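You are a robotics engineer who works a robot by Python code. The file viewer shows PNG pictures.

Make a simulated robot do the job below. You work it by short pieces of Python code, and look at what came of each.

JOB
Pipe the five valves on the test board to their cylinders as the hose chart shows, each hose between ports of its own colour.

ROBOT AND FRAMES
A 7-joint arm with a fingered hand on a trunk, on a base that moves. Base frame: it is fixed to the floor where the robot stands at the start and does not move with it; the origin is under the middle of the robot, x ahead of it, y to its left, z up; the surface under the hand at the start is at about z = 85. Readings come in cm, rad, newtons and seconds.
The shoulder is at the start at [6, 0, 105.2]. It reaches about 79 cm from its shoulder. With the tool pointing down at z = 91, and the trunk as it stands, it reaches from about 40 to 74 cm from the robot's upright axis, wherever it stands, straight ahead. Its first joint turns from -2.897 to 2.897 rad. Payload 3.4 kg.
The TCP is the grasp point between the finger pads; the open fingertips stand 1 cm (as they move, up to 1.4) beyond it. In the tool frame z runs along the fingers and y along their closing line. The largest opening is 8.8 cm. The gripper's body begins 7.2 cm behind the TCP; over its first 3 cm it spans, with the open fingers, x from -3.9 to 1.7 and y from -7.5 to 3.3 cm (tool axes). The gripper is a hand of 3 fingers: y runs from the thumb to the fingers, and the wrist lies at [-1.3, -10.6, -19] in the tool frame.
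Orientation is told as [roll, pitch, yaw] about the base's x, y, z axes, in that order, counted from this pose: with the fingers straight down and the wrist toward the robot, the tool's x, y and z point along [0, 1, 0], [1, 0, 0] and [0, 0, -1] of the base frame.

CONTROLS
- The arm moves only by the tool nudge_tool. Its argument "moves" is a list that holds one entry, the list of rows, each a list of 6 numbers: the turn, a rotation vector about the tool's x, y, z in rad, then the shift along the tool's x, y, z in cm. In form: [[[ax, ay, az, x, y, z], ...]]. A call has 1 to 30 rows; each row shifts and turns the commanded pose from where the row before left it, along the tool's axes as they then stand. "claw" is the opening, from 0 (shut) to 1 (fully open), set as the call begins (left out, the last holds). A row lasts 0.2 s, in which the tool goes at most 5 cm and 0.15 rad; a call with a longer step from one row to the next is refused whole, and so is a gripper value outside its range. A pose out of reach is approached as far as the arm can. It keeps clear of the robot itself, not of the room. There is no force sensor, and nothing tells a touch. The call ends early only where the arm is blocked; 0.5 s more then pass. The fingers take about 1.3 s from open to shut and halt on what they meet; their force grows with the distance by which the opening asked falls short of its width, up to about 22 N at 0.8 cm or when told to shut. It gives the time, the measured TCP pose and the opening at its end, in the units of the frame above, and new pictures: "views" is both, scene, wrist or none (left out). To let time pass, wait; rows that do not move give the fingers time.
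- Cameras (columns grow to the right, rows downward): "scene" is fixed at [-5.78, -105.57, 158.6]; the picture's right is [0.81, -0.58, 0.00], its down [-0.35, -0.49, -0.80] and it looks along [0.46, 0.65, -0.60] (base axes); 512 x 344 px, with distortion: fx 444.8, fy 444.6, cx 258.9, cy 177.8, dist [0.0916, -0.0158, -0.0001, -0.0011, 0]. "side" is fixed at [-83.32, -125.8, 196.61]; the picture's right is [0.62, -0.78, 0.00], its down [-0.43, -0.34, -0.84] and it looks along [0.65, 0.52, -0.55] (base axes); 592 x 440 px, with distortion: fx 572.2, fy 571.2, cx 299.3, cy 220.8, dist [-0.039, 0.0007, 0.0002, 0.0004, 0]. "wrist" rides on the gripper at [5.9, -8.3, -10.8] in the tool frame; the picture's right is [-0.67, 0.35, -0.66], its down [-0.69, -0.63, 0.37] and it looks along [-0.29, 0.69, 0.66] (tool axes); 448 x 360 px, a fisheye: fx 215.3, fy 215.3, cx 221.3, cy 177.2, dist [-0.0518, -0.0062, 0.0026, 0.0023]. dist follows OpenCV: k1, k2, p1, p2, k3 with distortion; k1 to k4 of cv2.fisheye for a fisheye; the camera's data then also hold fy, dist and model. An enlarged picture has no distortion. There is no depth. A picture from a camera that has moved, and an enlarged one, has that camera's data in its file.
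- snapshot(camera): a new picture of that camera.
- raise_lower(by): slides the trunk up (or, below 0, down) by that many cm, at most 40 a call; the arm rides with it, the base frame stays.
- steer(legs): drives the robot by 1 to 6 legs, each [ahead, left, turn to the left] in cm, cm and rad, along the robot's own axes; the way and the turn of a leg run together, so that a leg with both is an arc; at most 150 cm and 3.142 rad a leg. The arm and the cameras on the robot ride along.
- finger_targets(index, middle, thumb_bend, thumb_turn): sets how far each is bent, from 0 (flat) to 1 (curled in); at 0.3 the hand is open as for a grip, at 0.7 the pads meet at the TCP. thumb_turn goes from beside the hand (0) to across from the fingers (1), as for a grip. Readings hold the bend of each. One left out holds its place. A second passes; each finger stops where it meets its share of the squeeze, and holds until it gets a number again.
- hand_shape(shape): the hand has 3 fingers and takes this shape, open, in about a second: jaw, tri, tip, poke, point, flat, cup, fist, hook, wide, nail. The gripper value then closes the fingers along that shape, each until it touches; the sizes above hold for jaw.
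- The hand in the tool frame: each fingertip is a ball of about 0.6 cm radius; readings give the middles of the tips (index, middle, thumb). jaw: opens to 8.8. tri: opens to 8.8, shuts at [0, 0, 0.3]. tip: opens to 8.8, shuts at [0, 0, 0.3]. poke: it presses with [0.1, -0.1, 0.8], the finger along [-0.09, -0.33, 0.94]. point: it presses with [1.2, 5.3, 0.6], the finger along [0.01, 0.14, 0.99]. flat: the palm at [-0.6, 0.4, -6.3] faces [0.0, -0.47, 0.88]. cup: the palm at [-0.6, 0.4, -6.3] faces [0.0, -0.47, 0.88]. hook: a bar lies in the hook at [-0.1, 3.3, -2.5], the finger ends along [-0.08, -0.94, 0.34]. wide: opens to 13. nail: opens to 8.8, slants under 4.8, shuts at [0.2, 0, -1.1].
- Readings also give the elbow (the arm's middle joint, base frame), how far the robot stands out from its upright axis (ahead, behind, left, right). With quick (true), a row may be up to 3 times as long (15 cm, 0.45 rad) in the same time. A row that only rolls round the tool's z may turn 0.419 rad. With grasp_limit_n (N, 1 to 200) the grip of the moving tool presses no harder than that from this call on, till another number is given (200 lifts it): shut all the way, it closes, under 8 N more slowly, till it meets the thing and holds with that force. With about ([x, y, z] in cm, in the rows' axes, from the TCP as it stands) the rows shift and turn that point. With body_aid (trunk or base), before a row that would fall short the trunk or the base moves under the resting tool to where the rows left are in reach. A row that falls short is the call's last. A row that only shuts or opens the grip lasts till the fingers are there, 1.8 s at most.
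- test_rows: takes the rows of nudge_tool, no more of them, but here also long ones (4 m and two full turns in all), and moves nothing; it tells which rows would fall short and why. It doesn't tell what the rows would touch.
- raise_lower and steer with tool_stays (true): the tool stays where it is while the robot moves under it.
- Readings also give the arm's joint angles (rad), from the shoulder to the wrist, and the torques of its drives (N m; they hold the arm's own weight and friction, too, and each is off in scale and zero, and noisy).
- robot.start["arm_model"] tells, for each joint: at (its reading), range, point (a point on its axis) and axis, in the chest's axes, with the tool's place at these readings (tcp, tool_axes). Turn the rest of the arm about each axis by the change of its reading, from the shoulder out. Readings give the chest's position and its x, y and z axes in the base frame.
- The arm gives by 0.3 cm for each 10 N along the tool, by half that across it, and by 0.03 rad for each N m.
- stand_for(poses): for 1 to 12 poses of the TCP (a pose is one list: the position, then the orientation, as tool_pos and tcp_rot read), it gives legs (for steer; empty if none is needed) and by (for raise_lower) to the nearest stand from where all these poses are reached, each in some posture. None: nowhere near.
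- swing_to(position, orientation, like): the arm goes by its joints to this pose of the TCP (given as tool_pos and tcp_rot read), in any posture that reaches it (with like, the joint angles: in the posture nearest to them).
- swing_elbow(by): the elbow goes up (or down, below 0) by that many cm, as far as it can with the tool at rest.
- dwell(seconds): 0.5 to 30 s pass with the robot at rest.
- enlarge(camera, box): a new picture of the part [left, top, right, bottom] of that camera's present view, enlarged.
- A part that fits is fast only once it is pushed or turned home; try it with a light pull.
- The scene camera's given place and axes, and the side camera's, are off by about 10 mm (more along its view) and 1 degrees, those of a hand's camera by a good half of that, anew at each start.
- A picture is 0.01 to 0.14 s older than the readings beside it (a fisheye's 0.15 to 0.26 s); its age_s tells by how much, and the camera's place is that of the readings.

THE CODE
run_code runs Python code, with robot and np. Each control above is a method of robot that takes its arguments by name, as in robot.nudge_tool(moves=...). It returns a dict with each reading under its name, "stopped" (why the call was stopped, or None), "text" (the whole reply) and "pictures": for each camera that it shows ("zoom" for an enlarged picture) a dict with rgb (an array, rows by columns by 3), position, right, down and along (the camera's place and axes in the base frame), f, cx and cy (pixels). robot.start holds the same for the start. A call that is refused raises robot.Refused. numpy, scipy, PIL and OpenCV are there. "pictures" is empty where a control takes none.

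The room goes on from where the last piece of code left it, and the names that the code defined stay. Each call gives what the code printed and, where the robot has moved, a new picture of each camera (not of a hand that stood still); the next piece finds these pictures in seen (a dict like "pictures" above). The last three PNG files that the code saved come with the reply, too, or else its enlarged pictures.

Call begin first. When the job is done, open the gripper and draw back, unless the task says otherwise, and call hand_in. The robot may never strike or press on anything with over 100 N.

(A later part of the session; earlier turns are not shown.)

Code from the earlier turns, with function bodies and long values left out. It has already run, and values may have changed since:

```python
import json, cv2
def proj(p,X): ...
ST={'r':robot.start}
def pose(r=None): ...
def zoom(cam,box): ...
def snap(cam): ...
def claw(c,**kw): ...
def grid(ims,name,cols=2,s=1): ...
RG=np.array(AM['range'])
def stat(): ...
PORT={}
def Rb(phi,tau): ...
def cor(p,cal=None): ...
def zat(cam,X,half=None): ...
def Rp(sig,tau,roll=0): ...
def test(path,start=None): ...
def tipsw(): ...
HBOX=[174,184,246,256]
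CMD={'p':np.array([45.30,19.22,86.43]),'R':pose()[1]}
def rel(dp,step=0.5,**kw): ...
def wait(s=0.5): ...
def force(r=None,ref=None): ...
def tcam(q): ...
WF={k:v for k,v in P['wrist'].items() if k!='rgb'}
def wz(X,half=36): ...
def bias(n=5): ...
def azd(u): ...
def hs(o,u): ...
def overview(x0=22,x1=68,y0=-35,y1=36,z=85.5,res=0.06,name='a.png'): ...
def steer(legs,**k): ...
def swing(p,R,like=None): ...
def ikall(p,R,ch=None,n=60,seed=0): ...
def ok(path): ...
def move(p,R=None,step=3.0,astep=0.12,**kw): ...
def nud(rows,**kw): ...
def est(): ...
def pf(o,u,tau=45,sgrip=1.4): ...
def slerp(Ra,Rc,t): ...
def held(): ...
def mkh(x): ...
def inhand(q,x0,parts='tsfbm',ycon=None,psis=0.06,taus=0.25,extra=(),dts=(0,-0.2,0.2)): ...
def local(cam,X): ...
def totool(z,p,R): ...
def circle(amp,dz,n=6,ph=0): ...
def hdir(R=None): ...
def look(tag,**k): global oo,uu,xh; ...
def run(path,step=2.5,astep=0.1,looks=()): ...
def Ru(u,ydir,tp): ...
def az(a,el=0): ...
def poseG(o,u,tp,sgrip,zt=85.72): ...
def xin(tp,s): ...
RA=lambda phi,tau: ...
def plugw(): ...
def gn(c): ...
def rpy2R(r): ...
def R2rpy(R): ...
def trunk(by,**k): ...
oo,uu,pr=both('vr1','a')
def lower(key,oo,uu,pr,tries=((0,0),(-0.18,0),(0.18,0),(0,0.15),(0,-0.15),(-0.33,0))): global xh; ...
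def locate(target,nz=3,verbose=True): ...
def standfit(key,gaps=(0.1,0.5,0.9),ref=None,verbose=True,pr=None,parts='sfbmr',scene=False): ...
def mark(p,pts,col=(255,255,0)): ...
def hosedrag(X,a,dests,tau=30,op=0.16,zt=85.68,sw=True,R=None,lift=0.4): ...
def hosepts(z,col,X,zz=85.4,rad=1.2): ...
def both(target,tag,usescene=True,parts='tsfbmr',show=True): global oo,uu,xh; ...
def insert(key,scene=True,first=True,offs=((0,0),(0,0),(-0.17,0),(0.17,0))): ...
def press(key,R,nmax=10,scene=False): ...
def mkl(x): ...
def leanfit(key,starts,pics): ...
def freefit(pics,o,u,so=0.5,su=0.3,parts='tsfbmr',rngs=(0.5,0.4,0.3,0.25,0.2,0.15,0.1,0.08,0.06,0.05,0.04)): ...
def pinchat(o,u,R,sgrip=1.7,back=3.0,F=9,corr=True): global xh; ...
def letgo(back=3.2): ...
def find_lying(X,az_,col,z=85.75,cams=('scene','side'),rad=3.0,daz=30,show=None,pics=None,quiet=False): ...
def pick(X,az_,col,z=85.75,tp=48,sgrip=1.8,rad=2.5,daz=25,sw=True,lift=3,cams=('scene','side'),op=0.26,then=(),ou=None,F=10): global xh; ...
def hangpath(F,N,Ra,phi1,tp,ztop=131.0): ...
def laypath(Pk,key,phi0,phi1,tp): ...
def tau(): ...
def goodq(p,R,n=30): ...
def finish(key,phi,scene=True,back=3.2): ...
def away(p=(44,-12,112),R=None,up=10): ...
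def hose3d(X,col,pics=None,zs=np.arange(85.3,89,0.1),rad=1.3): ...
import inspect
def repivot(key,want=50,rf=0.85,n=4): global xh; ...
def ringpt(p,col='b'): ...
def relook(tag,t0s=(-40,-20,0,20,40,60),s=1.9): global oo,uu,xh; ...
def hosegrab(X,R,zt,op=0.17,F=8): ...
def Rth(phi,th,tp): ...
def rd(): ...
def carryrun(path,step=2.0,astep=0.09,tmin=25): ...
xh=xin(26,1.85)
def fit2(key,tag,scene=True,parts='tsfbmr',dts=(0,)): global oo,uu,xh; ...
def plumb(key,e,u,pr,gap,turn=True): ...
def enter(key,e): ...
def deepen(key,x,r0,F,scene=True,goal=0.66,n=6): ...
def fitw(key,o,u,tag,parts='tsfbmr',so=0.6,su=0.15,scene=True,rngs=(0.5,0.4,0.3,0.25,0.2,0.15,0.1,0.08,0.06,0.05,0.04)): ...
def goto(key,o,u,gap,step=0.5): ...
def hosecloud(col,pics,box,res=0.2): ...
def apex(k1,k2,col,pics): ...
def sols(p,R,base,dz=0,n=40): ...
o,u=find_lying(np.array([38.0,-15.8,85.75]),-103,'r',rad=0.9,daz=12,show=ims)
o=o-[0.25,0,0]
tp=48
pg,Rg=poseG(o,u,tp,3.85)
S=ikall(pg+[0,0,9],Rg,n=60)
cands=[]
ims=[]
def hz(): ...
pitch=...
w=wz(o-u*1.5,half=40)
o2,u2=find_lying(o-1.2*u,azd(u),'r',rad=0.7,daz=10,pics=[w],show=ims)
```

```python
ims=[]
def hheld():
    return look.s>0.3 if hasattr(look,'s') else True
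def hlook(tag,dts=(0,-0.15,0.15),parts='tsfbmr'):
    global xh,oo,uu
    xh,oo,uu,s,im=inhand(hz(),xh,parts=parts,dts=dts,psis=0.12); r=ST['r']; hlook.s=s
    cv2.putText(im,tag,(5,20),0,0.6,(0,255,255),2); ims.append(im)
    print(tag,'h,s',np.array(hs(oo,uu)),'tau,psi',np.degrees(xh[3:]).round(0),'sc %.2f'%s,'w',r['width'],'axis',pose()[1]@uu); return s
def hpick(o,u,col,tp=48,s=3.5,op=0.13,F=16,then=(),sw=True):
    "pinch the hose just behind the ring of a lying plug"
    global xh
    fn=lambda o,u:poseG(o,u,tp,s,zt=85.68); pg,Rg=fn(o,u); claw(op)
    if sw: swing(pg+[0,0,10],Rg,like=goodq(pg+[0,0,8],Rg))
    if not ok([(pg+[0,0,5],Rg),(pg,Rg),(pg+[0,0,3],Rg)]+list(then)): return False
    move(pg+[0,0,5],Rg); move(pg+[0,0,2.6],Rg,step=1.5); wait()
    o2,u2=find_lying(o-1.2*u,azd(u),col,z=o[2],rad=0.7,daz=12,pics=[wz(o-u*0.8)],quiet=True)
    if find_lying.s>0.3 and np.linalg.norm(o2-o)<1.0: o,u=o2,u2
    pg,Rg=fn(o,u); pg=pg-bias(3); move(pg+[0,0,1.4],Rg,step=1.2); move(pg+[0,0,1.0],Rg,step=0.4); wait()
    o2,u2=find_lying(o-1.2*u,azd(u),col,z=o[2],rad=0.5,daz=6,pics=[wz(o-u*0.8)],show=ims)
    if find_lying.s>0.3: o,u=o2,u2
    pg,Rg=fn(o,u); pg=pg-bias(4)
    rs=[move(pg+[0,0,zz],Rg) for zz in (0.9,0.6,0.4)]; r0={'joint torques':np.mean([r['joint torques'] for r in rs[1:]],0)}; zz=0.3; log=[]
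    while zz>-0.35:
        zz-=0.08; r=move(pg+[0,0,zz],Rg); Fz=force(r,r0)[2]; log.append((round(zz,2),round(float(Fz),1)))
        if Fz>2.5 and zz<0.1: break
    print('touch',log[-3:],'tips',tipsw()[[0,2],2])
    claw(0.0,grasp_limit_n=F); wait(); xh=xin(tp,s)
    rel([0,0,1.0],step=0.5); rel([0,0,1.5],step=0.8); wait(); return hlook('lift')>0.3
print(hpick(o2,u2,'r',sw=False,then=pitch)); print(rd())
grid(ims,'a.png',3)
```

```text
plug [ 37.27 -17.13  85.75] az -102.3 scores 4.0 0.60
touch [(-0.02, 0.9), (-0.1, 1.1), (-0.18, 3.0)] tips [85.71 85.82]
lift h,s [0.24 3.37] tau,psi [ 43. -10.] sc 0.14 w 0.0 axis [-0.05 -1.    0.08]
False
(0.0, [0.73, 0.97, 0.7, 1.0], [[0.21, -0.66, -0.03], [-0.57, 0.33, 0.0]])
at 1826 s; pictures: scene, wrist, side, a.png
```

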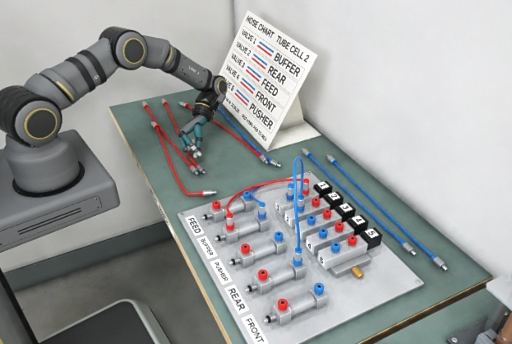

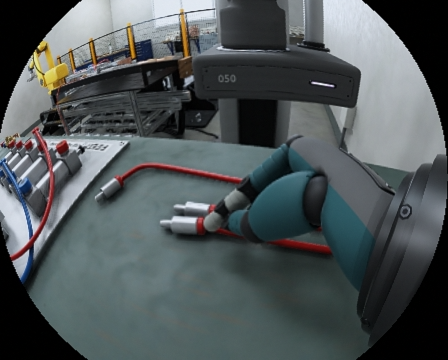

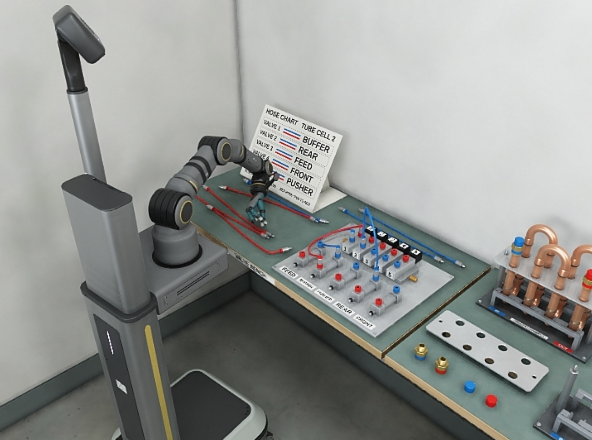

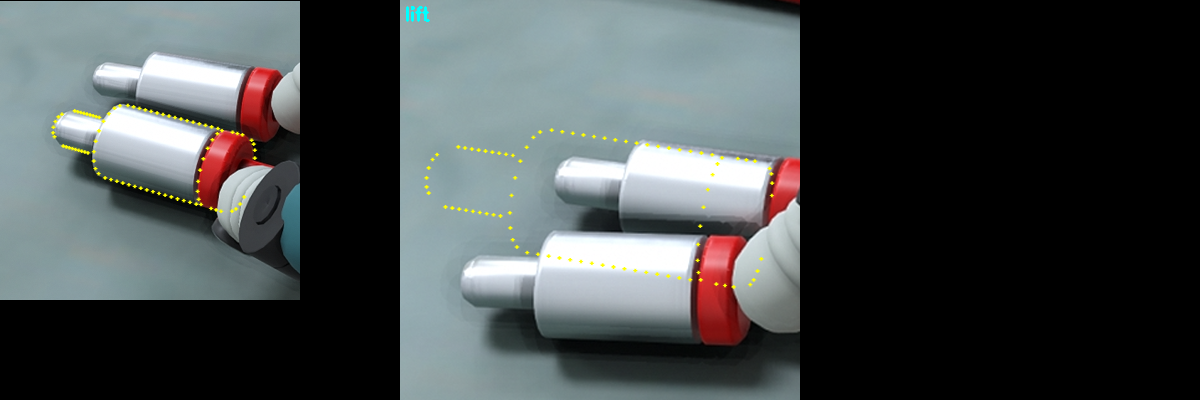

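```python
ims=[]
xh=None
rel([0,0,-1.0]); claw(0.13); rel([0,0,3.5],step=1); wait()
o,u=find_lying(np.array([37.8,-15.8,85.75]),-95,'r',rad=1.3,daz=20,pics=[wz(np.array([37.8,-15.8,85.75]),half=40)],show=ims)
ims.append(zat('scene',np.array([37.8,-13,85.75])))
grid(ims,'a.png',3)
```

```text
plug [ 37.07 -17.81  85.75] az -87.3 scores 2.2 0.35
at 1832 s; pictures: scene, wrist, side, a.png
```

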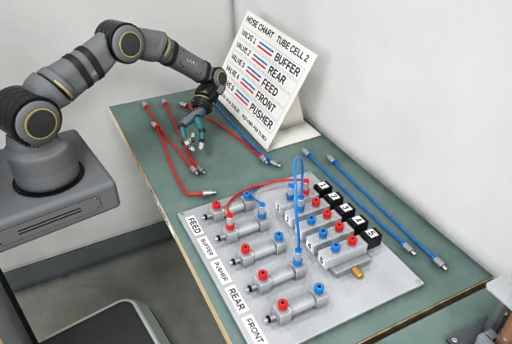

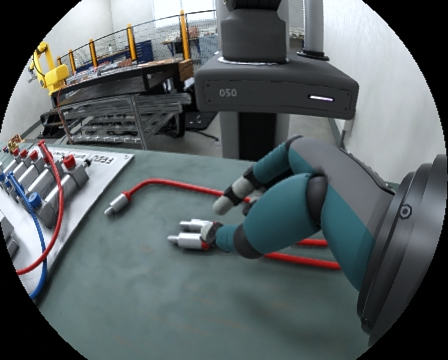

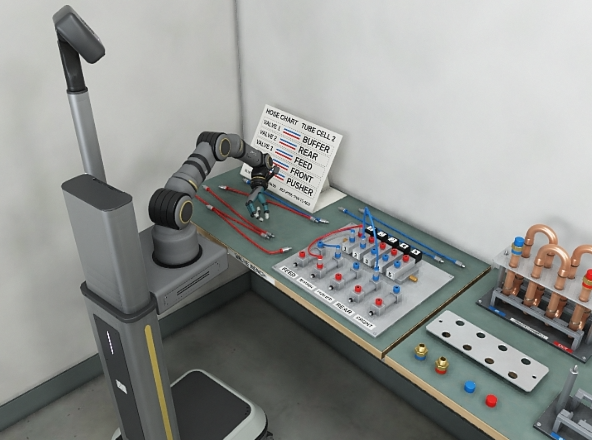

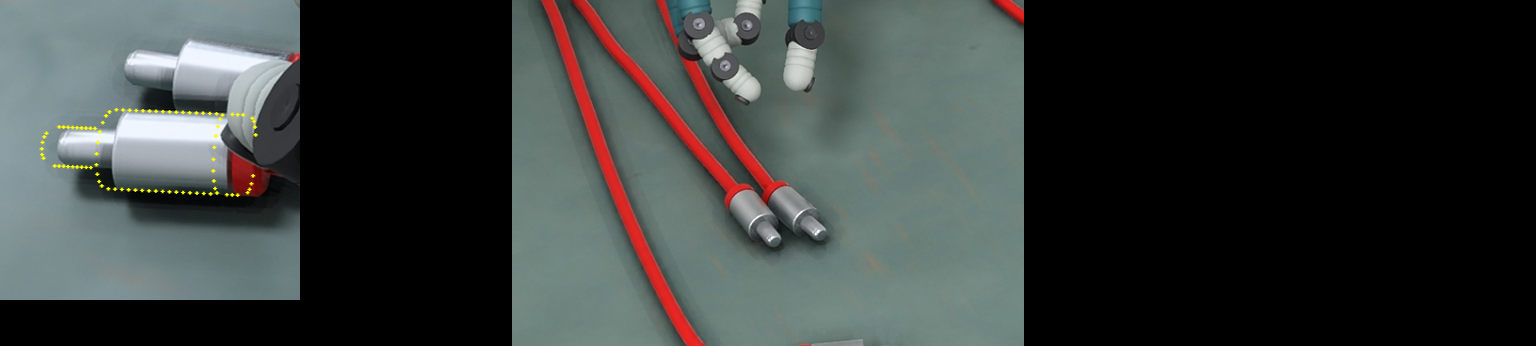

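```python
ims=[]
o=o+[0,0.35,0]
print(hpick(o,u,'r',sw=False,F=7,s=3.6,op=0.12)); print(rd())
ims.append(zat('scene',CMD['p']))
grid(ims,'a.png',3)
```

```text
plug [ 36.84 -17.69  85.75] az -79.1 scores 4.1 0.19
touch [(0.22, 7.8), (0.14, 8.3), (0.06, 11.3)] tips [86.73 86.85]
lift h,s [-0.23  4.04] tau,psi [48. -1.] sc 0.59 w 0.0 axis [ 0.06 -1.   -0.01]
True
(0.0, [0.65, 0.98, 0.7, 1.0], [[0.22, 0.65, 0.41], [0.13, -0.91, 0.39]])
at 1846 s; pictures: scene, wrist, side, a.png
```

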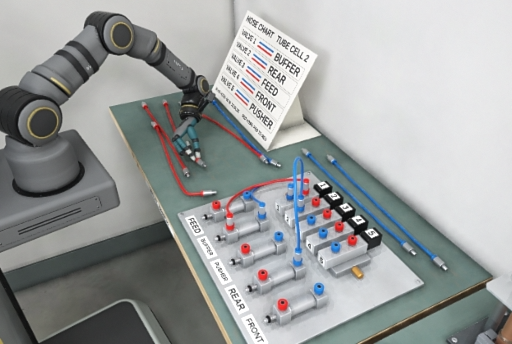

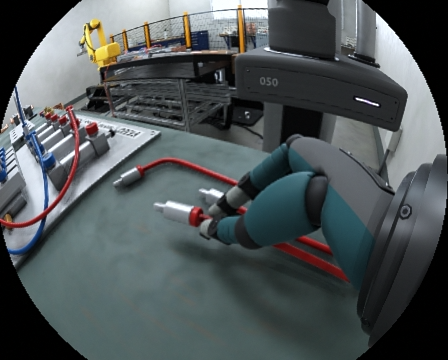

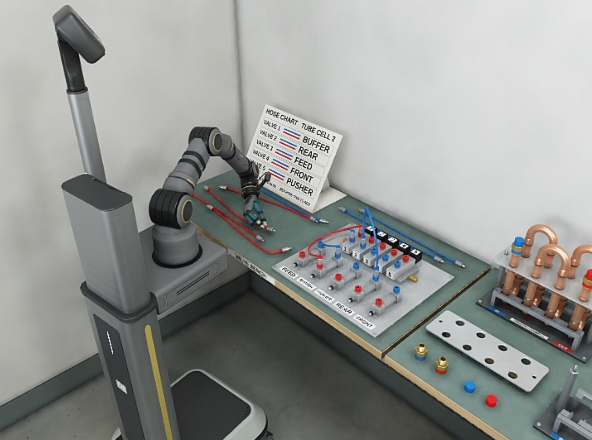

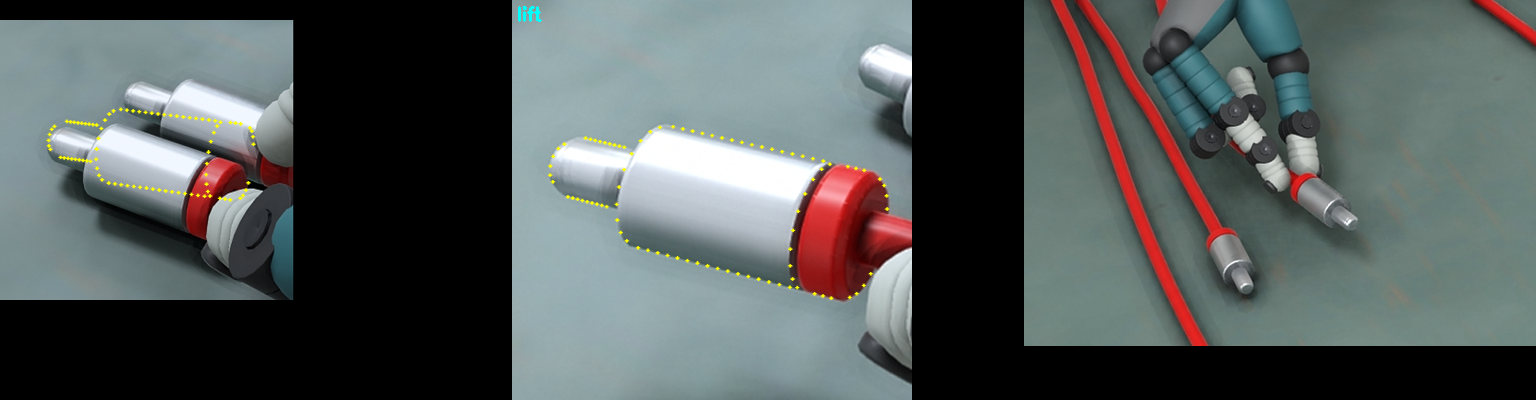

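```python
ims=[]
print(CMD['p'],pose()[0])
pitch=[(np.array([40,-14,91.]),Rth(85,22,tp)),(np.array([42,-14,94.]),Rth(74,45,tp)),(np.array([44,-15,98.]),Rth(62,70,tp)),(np.array([45,-16,100.]),Rth(52,90,tp))]
def hrun(path,step=2.0,astep=0.09,tmin=20):
    for i,(p_,R_) in enumerate(path):
        r=move(p_,R_,step=step,astep=astep)
        if r['bad']: return False
        wait(); s=hlook('w%d'%i,dts=(0,-0.25))
        if tau()<tmin or s<0.3: print('pivoted or lost'); return False
    return True
if ok(pitch): print(hrun(pitch))
stat(); grid(ims,'a.png',4)
```

```text
[ 37.05 -13.8   88.18] [ 37.02 -13.7   88.25]
w0 h,s [-0.24  4.01] tau,psi [46. -2.] sc 0.54 w 0.0 axis [-0.04 -0.94 -0.34]
w1 h,s [-0.36  4.  ] tau,psi [40. -4.] sc 0.49 w 0.0 axis [-0.15 -0.78 -0.61]
w2 h,s [0.14 4.07] tau,psi [47.  7.] sc 0.15 w 0.0 axis [-0.27 -0.26 -0.93]
pivoted or lost
False
t 1852.7 p [44.0, -15.13, 98.08] rot [-0.379, 0.004, 2.655] w 0.0 q [0.522, 0.848, 0.396, 1.211, 0.195, 1.67, -2.988] el [21.41, -20.72, 126.06] base [-4.07, -11.29, -0.001] tr [-58.5, 0.5]
at 1853 s; pictures: scene, wrist, side, a.png
```

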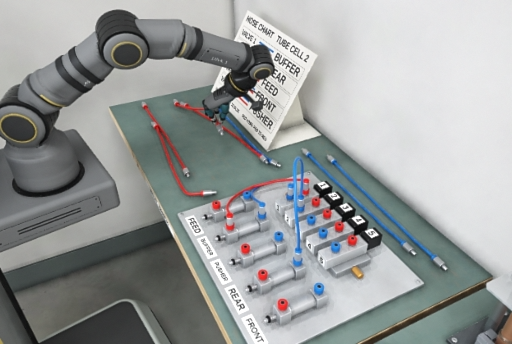

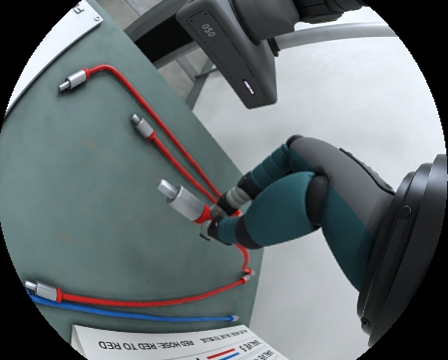

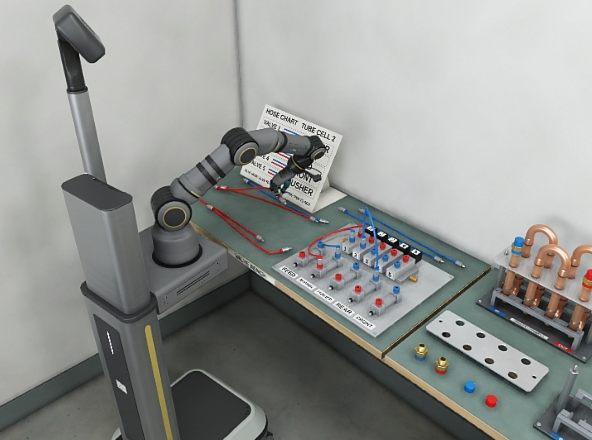

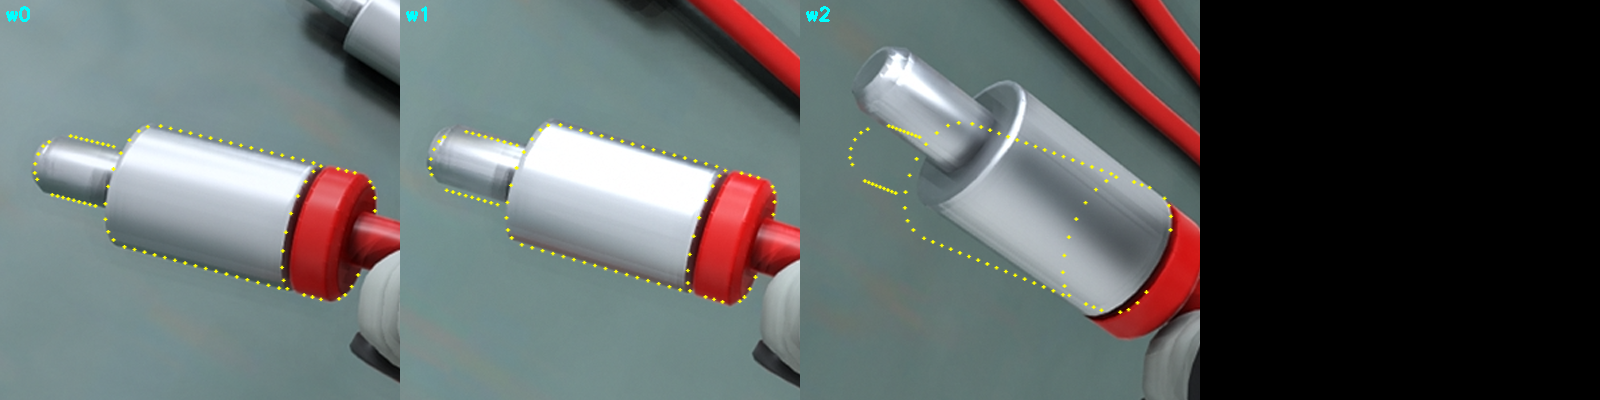

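```python
ims=[]
pr_=np.array([42.5,-15,0.])
path=[(pr_+[0,0,93],Rth(72,35,tp)),(pr_+[0,0,89],Rth(76,0,tp)),(pr_+[0,0,86.6],Rth(76,-6,tp)),(pr_+[0,0,86.05],Rth(76,-4,tp))]
if ok(path):
    for q_ in path: move(*q_,step=1.5,astep=0.1)
wait(); res=[]
for t0 in (20,35,48):
    xh=xin(t0,4.0); s=hlook('t%d'%t0,dts=(0,)); res.append((s,xh.copy()))
xh=max(res,key=lambda a:a[0])[1]; ims.append(snap('scene'))
side=[(pr_+[0,-1,88.5],Rth(45,5,tp)),(pr_+[0,-3,91],Rth(15,25,tp)),(pr_+[0,-5,95],Rth(10,60,tp)),(pr_+[0,-7,98],Rth(10,90,tp))]
print(test(side)); stat(); grid(ims,'a.png',4)
```

```text
NOT OK: would fall short: row 3, 4 (row 3: joint 6 at its end (1 is at the shoulder); short by 2.0 cm and 0.087 rad; no clear posture reaches the last pose from here; it does with the base 10.0 cm ahead and 0.0 to the left; it does with the tool turned by [-0.035, -0.157, 0.209] rad about the base axes; with body_aid the robot looks for a place from which the rows are in reach)
fingertips at the last pose, as now bent (base frame): [[41.9, -15.1, 85.9], [43.8, -11.0, 88.2], [43.3, -15.3, 85.8]]
t20 h,s [-0.65  3.45] tau,psi [-4. -9.] sc 0.56 w 0.0 axis [-0.3  -0.91 -0.3 ]
t35 h,s [0.16 4.14] tau,psi [46.  5.] sc 0.13 w 0.0 axis [-0.25 -0.3  -0.92]
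t48 h,s [0.33 4.41] tau,psi [59.  4.] sc 0.05 w 0.0 axis [-0.13 -0.11 -0.99]
would fall short: row 1, 2 (row 1: joint 6 at its end (1 is at the shoulder); short by 1.9 cm and 0.227 rad; another posture of the arm reaches the last pose; with body_aid the robot looks for a place from which the rows are in reach)
fingertips at the last pose, as now bent (base frame): [[42.5, -21.3, 97.5], [40.1, -22.6, 101.7], [42.9, -22.7, 97.6]]
t 1853.3 p [44.0, -15.13, 98.08] rot [-0.379, 0.004, 2.655] w 0.0 q [0.522, 0.848, 0.396, 1.211, 0.195, 1.67, -2.988] el [21.41, -20.72, 126.06] base [-4.07, -11.3, -0.001] tr [-58.5, 0.5]
at 1854 s; pictures: scene, wrist, side
```

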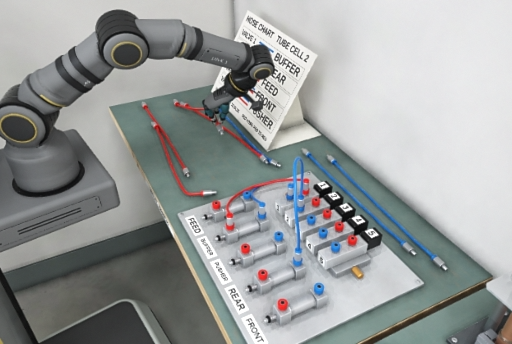

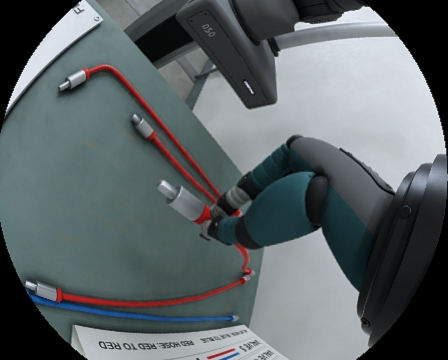

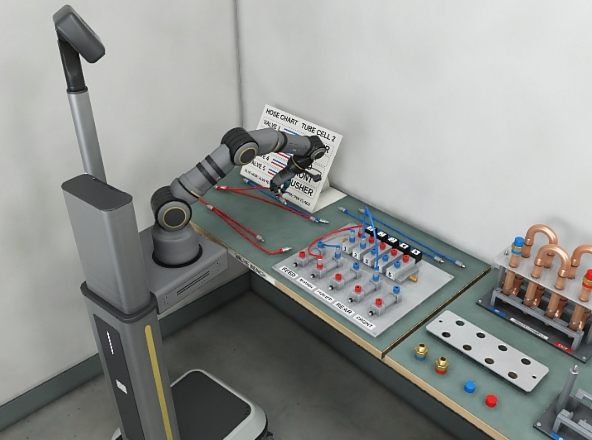

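```python
ims=[]
pr_=np.array([40.5,-15.5,0.])
path=[(pr_+[1,0,93],Rth(72,50,tp)),(pr_+[0,0,88.5],Rth(76,36,tp)),(pr_+[0,0,86.6],Rth(76,32,tp))]
if ok(path):
    for q_ in path: move(*q_,step=1.5,astep=0.1)
    claw(0.2); rel([0,0,6],step=2); wait(); xh=None
    X=np.array([40,-18,85.75]); o,u=find_lying(X,-103,'r',rad=2,daz=25,pics=[wz(X,half=45)],show=ims); ims.append(snap('scene'))
stat(); grid(ims,'a.png',4)
```

```text
plug [ 39.94 -19.28  85.75] az -99.9 scores 6.0 0.50
t 1859.8 p [40.53, -15.51, 92.68] rot [0.277, 0.003, 2.902] w 1.89 q [0.161, 0.915, 0.234, 1.248, -0.223, 1.695, -2.704] el [24.51, -13.89, 124.42] base [-4.07, -11.29, -0.001] tr [-58.5, 0.5]
at 1860 s; pictures: scene, wrist, side
```

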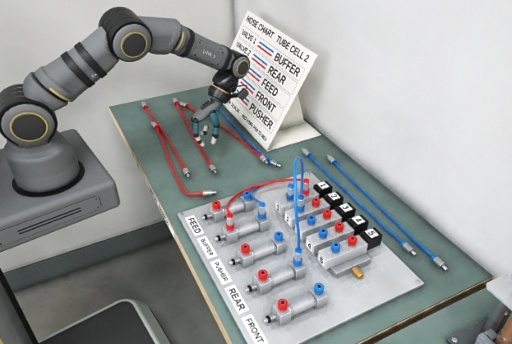

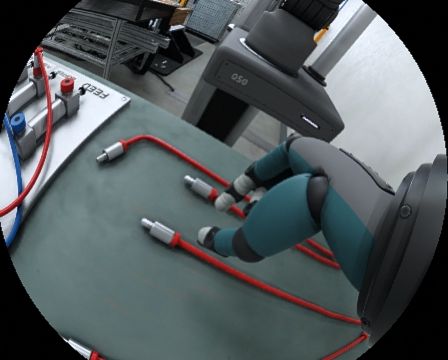

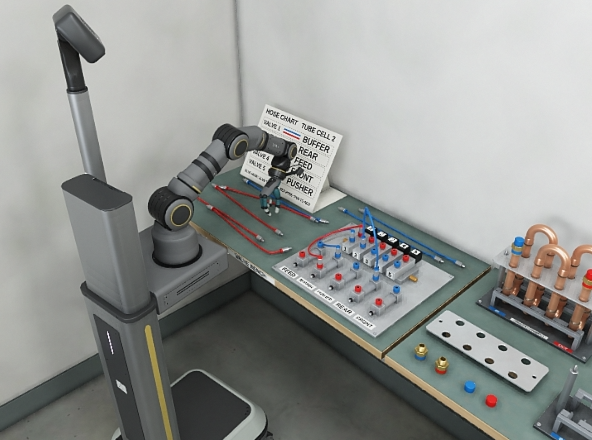

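```python
ims=[]
def basexy(): return np.array(ST['r']['robot x, y, heading'][:2])
def relpath(plan,start=None):
    "the plan as the arm feels it, with the base moves taken off the tool's way"
    b0=basexy(); off=np.zeros(3); last=start or pose(); out=[]
    for s in plan:
        if s[0] is None: off=np.r_[np.array(s[1],float)-b0,0]
        else: last=(np.array(s[0],float),s[1])
        out.append((last[0]-off,last[1]))
    return out
def gobase(xy,stay=False):
    x,y,h=ST['r']['robot x, y, heading']; d=np.array(xy,float)-[x,y]; c,s=np.cos(h),np.sin(h)
    return steer([[float(c*d[0]+s*d[1]),float(-s*d[0]+c*d[1]),0]],**({'tool_stays':True} if stay else {}))
def runplan(plan,step=2.0,astep=0.09,tmin=22,lk=True):
    for i,s in enumerate(plan):
        if s[0] is None:
            r=gobase(s[1],True)
            if r['stopped']: return False
        elif move(s[0],s[1],step=step,astep=astep)['bad']: return False
        if lk:
            sc=hlook('w%d'%i,dts=(0,-0.25))
            if tau()<tmin or sc<0.28: print('pivoted or lost at',i); return False
    return True
tp=55; pg,Rg=poseG(o,u,tp,1.75); K=PORT['vr2']
plan=[([40.5,-20,91],Rth(78,32,tp)),(None,(-6,-30)),([40,-27,98],Rth(62,52,tp)),(None,(-8,-50)),([46,-37,105],Rth(50,70,tp)),(None,(-8,-60)),(K+[1.5,1,12],Rth(50,85,tp)),(K+[0.5,-0.3,6],Rth(52,90,tp-8)),(K+[0,0,2.5],Rth(52,90,35))]
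print(test([(pg+[0,0,4],Rg),(pg,Rg)]+relpath(plan)))
```

```text
every row is in reach
fingertips at the last pose, as now bent (base frame): [[52.6, 0.1, 94.0], [52.1, -3.5, 97.1], [55.0, -1.9, 94.1]]
at 1860 s; pictures: scene, wrist, side
```

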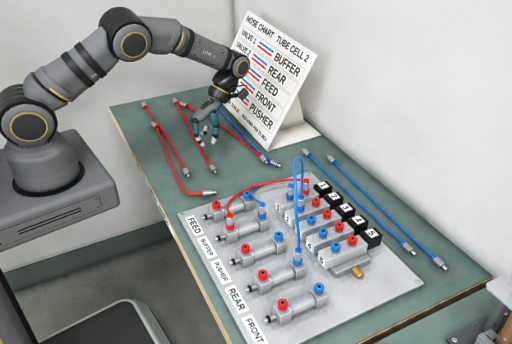

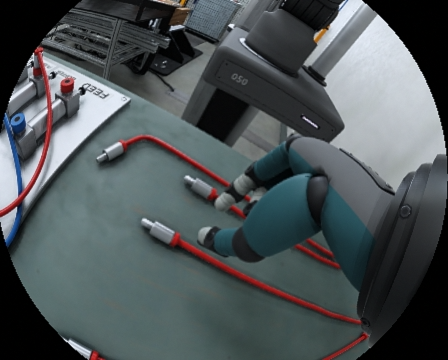

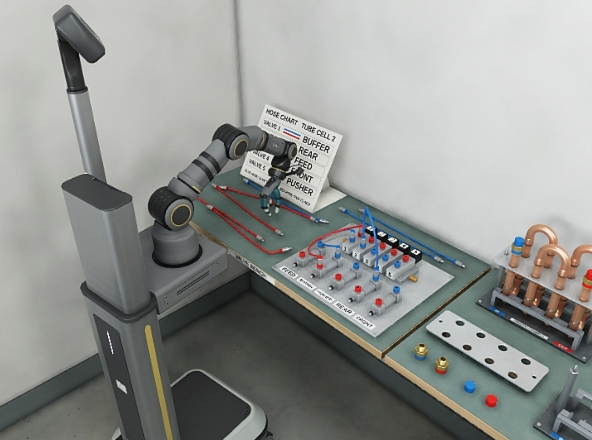

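```python
ims=[]
if pick(None,None,'r',tp=tp,sgrip=1.75,ou=(o,u),sw=False,then=relpath(plan)):
    claw(0.0,grasp_limit_n=15); wait(); hlook('tight',dts=(0,))
    print(runplan(plan[:5]))
stat(); grid(ims,'a.png',4)
```

```text
plug [ 39.91 -19.17  85.75] az -100.2 scores 5.7 0.43
touch [(0.06, 1.9), (-0.02, 1.5), (-0.1, 4.2)] tips [85.6  85.83]
lift t 1872.3 o [ 1.02 -0.03  1.87] h,s [-0.29  2.11] tau,psi [53.65 -0.43] sc 0.42 w 1.04 [[-0.08, 1.04, 0.28], [0.0, -1.24, 0.21]]
tight h,s [-0.23  2.08] tau,psi [54. -2.] sc 0.43 w 0.96 axis [-0.15 -0.99  0.01]
w0 h,s [-0.23  2.05] tau,psi [49. -1.] sc 0.41 w 0.96 axis [-0.16 -0.88 -0.44]
base [-6.32, -30.03, -0.006] None
w1 h,s [-0.09  2.02] tau,psi [48.  1.] sc 0.43 w 0.96 axis [-0.21 -0.88 -0.42]
w2 h,s [-0.5   2.12] tau,psi [40.  0.] sc 0.37 w 0.96 axis [-0.37 -0.7  -0.61]
base [-7.26, -50.0, -0.006] None
w3 h,s [-0.31  2.02] tau,psi [41. -0.] sc 0.48 w 0.96 axis [-0.37 -0.7  -0.62]
w4 h,s [-0.2   1.82] tau,psi [18. -2.] sc 0.17 w 0.96 axis [-0.51 -0.66 -0.54]
pivoted or lost at 4
False
t 1888.3 p [46.07, -37.0, 105.0] rot [-0.262, 0.001, 2.44] w 0.96 q [0.169, 0.934, 0.532, 0.841, 0.227, 1.677, -2.316] el [21.14, -52.1, 124.37] base [-7.25, -49.99, -0.004] tr [-58.6, 0.4]
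at 1888 s; pictures: scene, wrist, side, a.png
```

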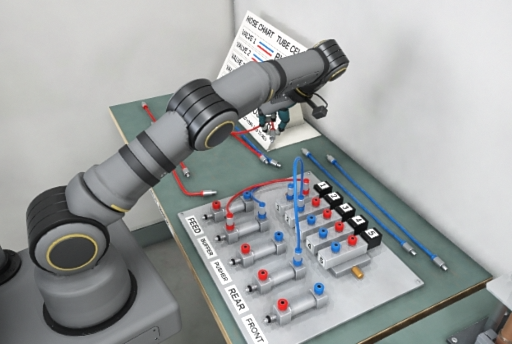

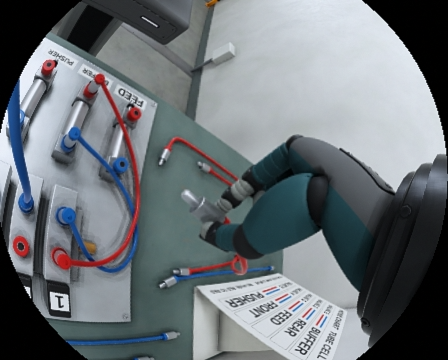

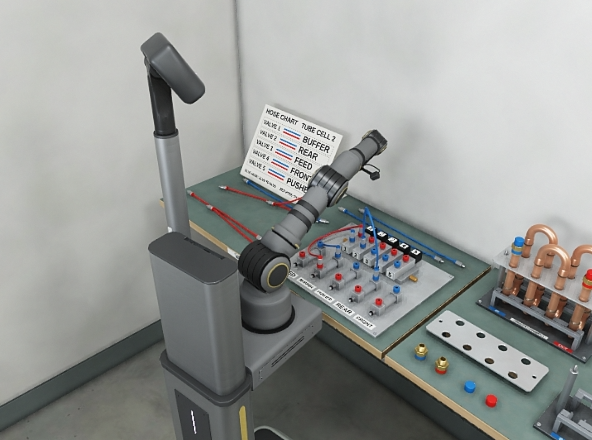

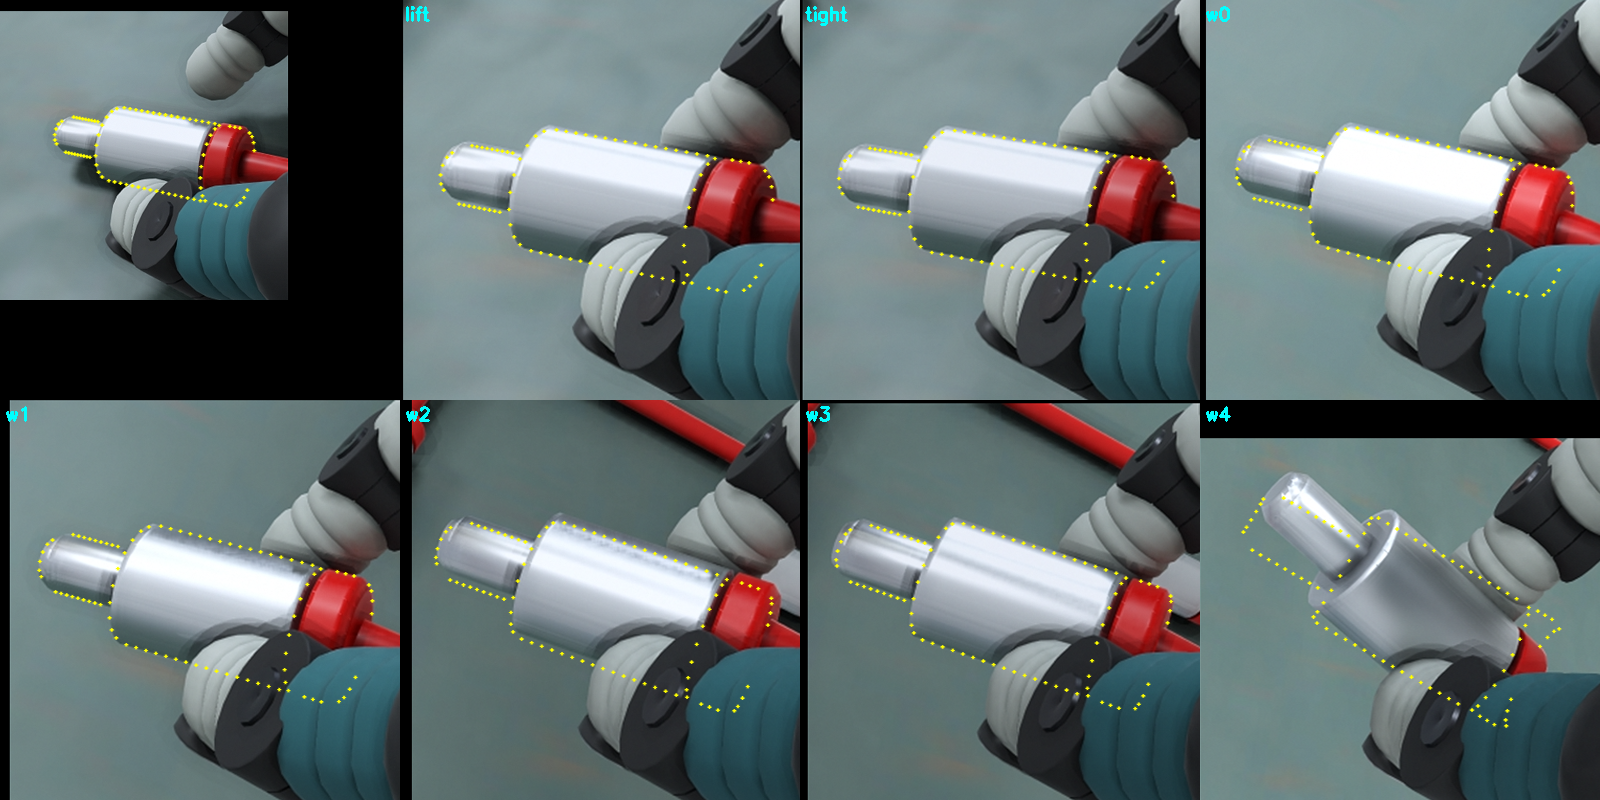

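```python
ims=[]
path=[(np.array([44,-28,112.]),Rth(65,40,tp)),(np.array([43,-22,118.]),Rth(70,30,tp))]
if ok(path):
    for q_ in path: move(*q_,step=2)
wait(); print(rd())
ims=[zat('scene',np.array([46,-5,100.]),90),zat('side',np.array([46,-5,100.]),70),hz()]; grid(ims,'a.png',3); stat()
```

```text
NOT OK: would fall short: row 1, 2 (row 1: joint 6 at its end (1 is at the shoulder); short by 8.3 cm and 0.419 rad; no clear posture reaches the last pose from here; it does with the base 30.0 cm ahead and 0.0 to the left; with body_aid the robot looks for a place from which the rows are in reach)
fingertips at the last pose, as now bent (base frame): [[41.9, -22.0, 117.7], [44.0, -19.6, 122.2], [43.9, -22.6, 117.9]]
(0.96, [0.66, 1.0, 0.64, 1.0], [[0.02, 1.01, 0.34], [0.06, -1.01, 0.22]])
t 1888.9 p [46.06, -37.04, 104.96] rot [-0.26, 0.003, 2.44] w 0.96 q [0.169, 0.932, 0.532, 0.843, 0.227, 1.676, -2.318] el [21.14, -52.1, 124.37] base [-7.25, -49.99, -0.006] tr [-58.6, 0.4]
at 1889 s; pictures: scene, wrist, side, a.png
```

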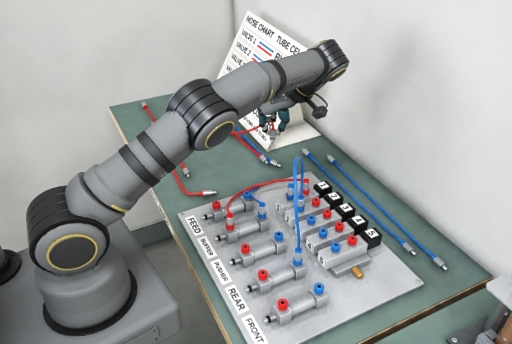

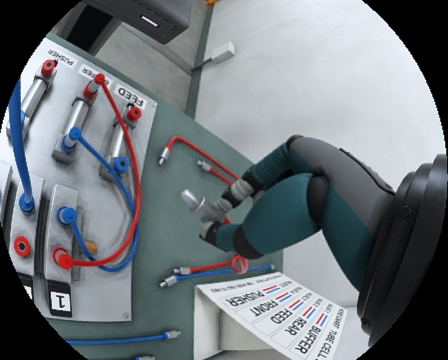

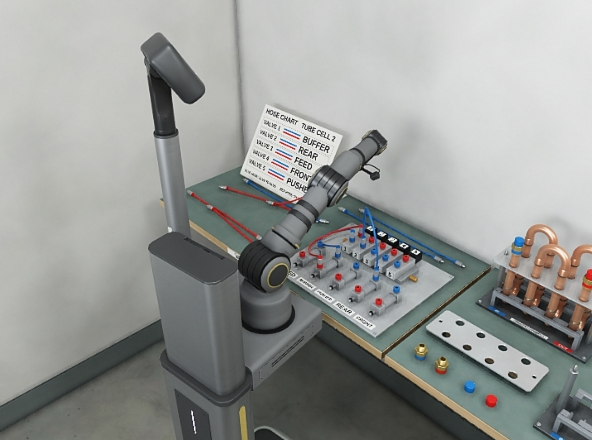

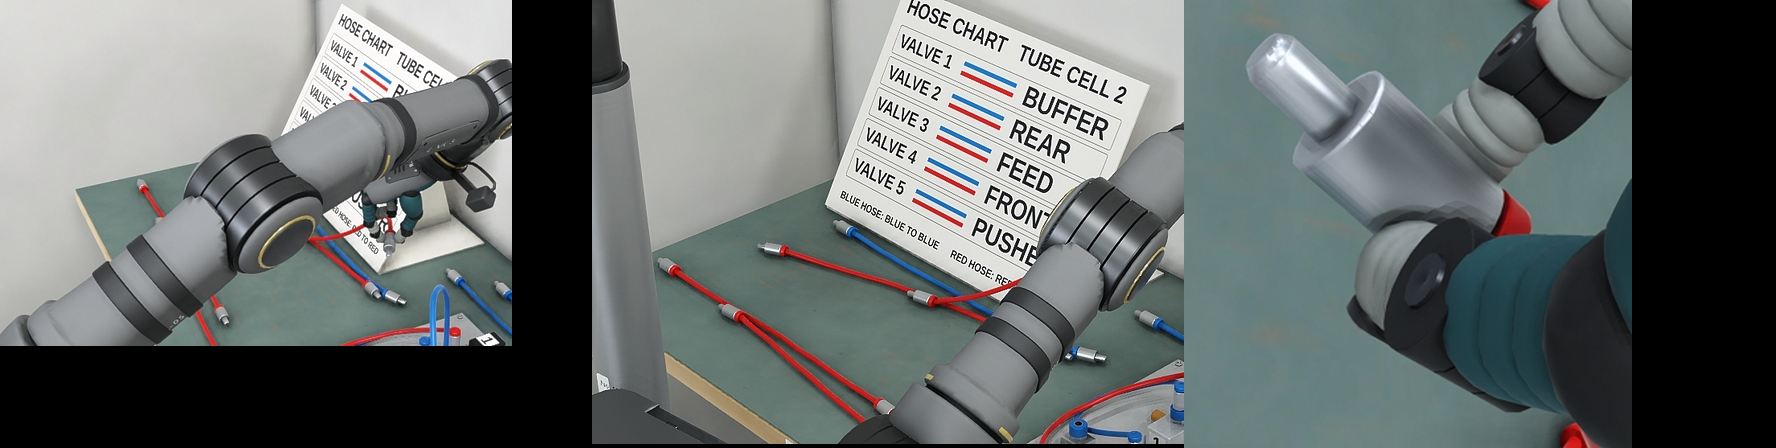

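```python
ims=[zat('scene',CMD['p']+[0,1.5,0],22),zat('side',np.array([52,-3,87.]),30)]
grid(ims,'a.png',2); relook('r',t0s=(-20,-5,10),s=2.0)
```

```text
r h,s [-0.47  1.75] tau,psi [-2.59 -2.13] sc 0.53 w 0.96 axis [-0.6  -0.77 -0.21]
at 1889 s; pictures: a.png
```

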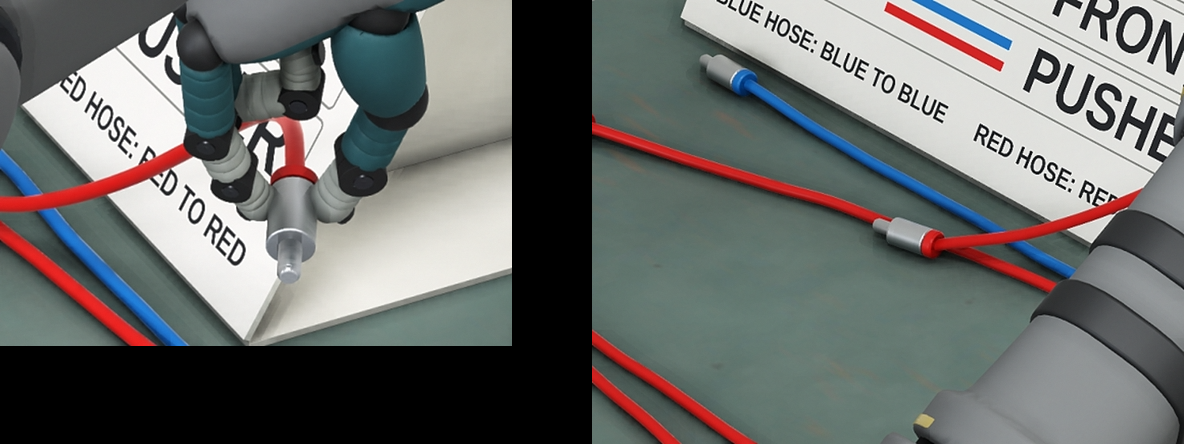

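```python
ims=[]
plan=[([37,-39,102],Rth(62,15,0)),(None,(-5,-32)),([46,-35,97],Rth(70,10,5)),([46,-29.5,90],Rth(78,3,8)),([45.5,-28,86.5],Rth(80,0,8))]
if ok(relpath(plan)):
    runplan(plan,lk=False); print(rd()); claw(0.27); rel([0,0,8],step=2); xh=None
    away((34,0,112),Rp(90,10),up=8)
overview(22,72,-40,36,res=0.07); stat()
```

```text
base [-5.59, -31.07, -0.001] None
(0.67, [0.65, 1.0, 0.66, 1.0], [[0.1, 0.98, 0.4], [0.21, -1.04, 0.34]])
NOT OK: would fall short: row 1, 2 (row 1: joint 6 at its end (1 is at the shoulder); short by 3.9 cm and 0.017 rad; another posture of the arm reaches the last pose; with body_aid the robot looks for a place from which the rows are in reach)
fingertips at the last pose, as now bent (base frame): [[35.7, 0.1, 111.9], [33.6, -1.4, 116.0], [32.1, 0.1, 111.9]]
OFF/STOPPED: None [ 0.29 -0.04 -3.89] [-0. -0. -0.] ['out of reach, approached as far as the arm can: row 2 (row 2: joint 6 at its end (1 is at the shoulder); short by 1.2 cm and 0.0 rad)']
t 1907.7 p [33.94, 0.09, 112.01] rot [0.174, 0.001, 0.007] w 2.44 q [-0.993, 0.054, -0.134, 1.838, -0.539, 0.761, 1.213] el [3.62, -27.63, 137.29] base [-5.58, -31.08, -0.001] tr [-58.6, 0.4]
at 1908 s; pictures: scene, wrist, side, a.png
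```

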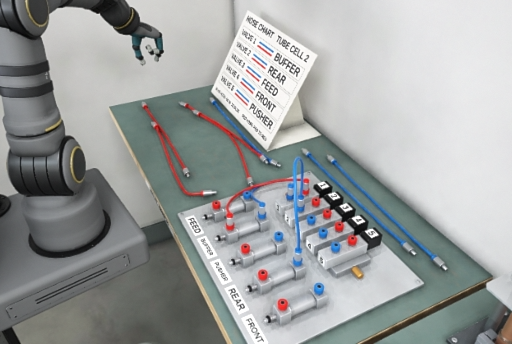

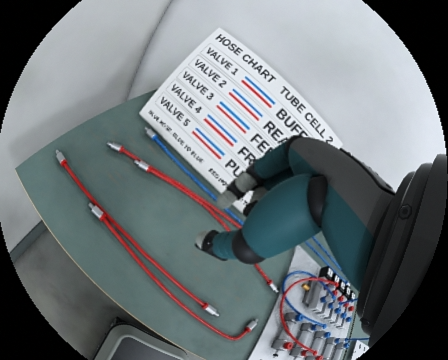

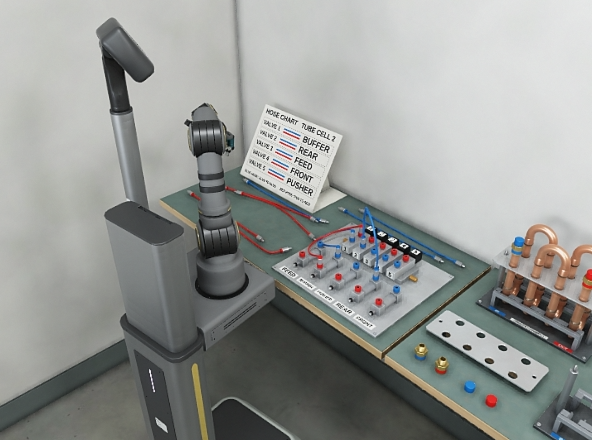

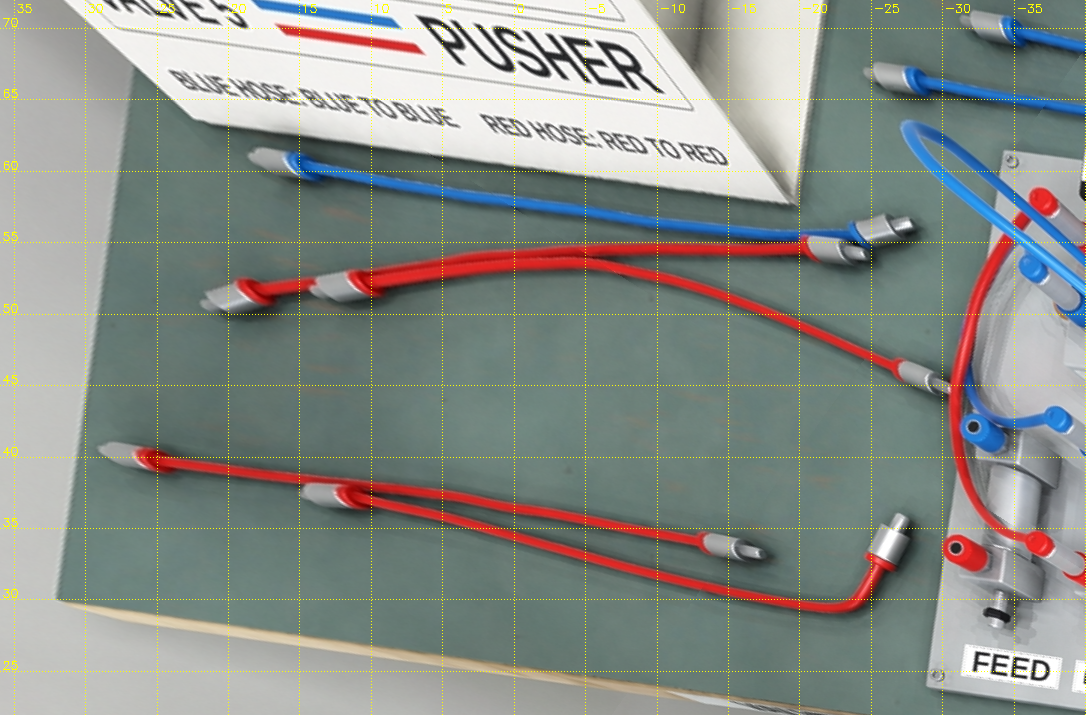

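```python
ims=[]
gobase((-4,6))
o,u=find_lying(np.array([40.2,26.5,85.75]),82,'r',rad=1.5,daz=15,show=ims); o=o-[0.25,0,0]
tp=52; pg,Rg=poseG(o,u,tp,1.8); claw(0.26); swing(pg+[0,0,10],Rg,like=goodq(pg+[0,0,8],Rg))
def firstplan(pg,Rg,N,Pk,key,phi,tp,by=-60):
    H=hangpath(pg,np.array(N,float),Rg,-35,tp); L=laypath(np.array(Pk,float),key,phi-25,phi,tp-6)
    return H+[(None,(-5,Pk[1]-18)),L[0],L[1],L[2],(None,(-7,(Pk[1]-18+by)/2-3)),L[3],(None,(-8,by)),L[4],L[5],L[6]]
plan=firstplan(pg,Rg,(33.7,-15),(42,-14),'vr2',52,tp)
print(test([(pg+[0,0,4],Rg),(pg,Rg),(pg+[0,0,3],Rg)]+relpath(plan+[(PORT['vr2']+[0,0,2.5],Rb(52,35))]))); stat()
for s in plan: print(np.round(s[0],1) if s[0] is not None else s[1])
```

```text
base [-4.06, 5.52, -0.001] None
plug [40.06 26.98 85.75] az 79.5 scores 5.5 0.27
every row is in reach
fingertips at the last pose, as now bent (base frame): [[52.4, 17.0, 94.1], [52.0, 13.3, 97.2], [55.1, 14.8, 94.1]]
t 1913.1 p [39.5, 24.94, 95.79] rot [0.904, -0.003, -0.183] w 2.34 q [0.155, 0.347, 0.387, 2.492, -0.452, -0.709, 1.154] el [13.98, 5.02, 134.71] base [-4.05, 5.5, -0.001] tr [-58.6, 0.4]
[38.6 18.8 95.5]
[ 37.7  12.6 106. ]
[ 36.2   2.  118. ]
[ 34.3 -10.9 125.5]
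[ 33.7 -15.  131. ]
(-5, -32)
[ 41.   -9.1 131.5]
[ 41.1  -9.6 128.5]
[ 43.  -18.9 125. ]
(-7, -49.0)
[ 45.1 -28.7 121.3]
(-8, -60)
[ 47.2 -38.5 111.5]
[ 49.4 -48.8 102. ]
[ 49.6 -49.7  97.6]
at 1913 s; pictures: scene, wrist, side, 3726_zoom.png, 3727_zoom.png
```

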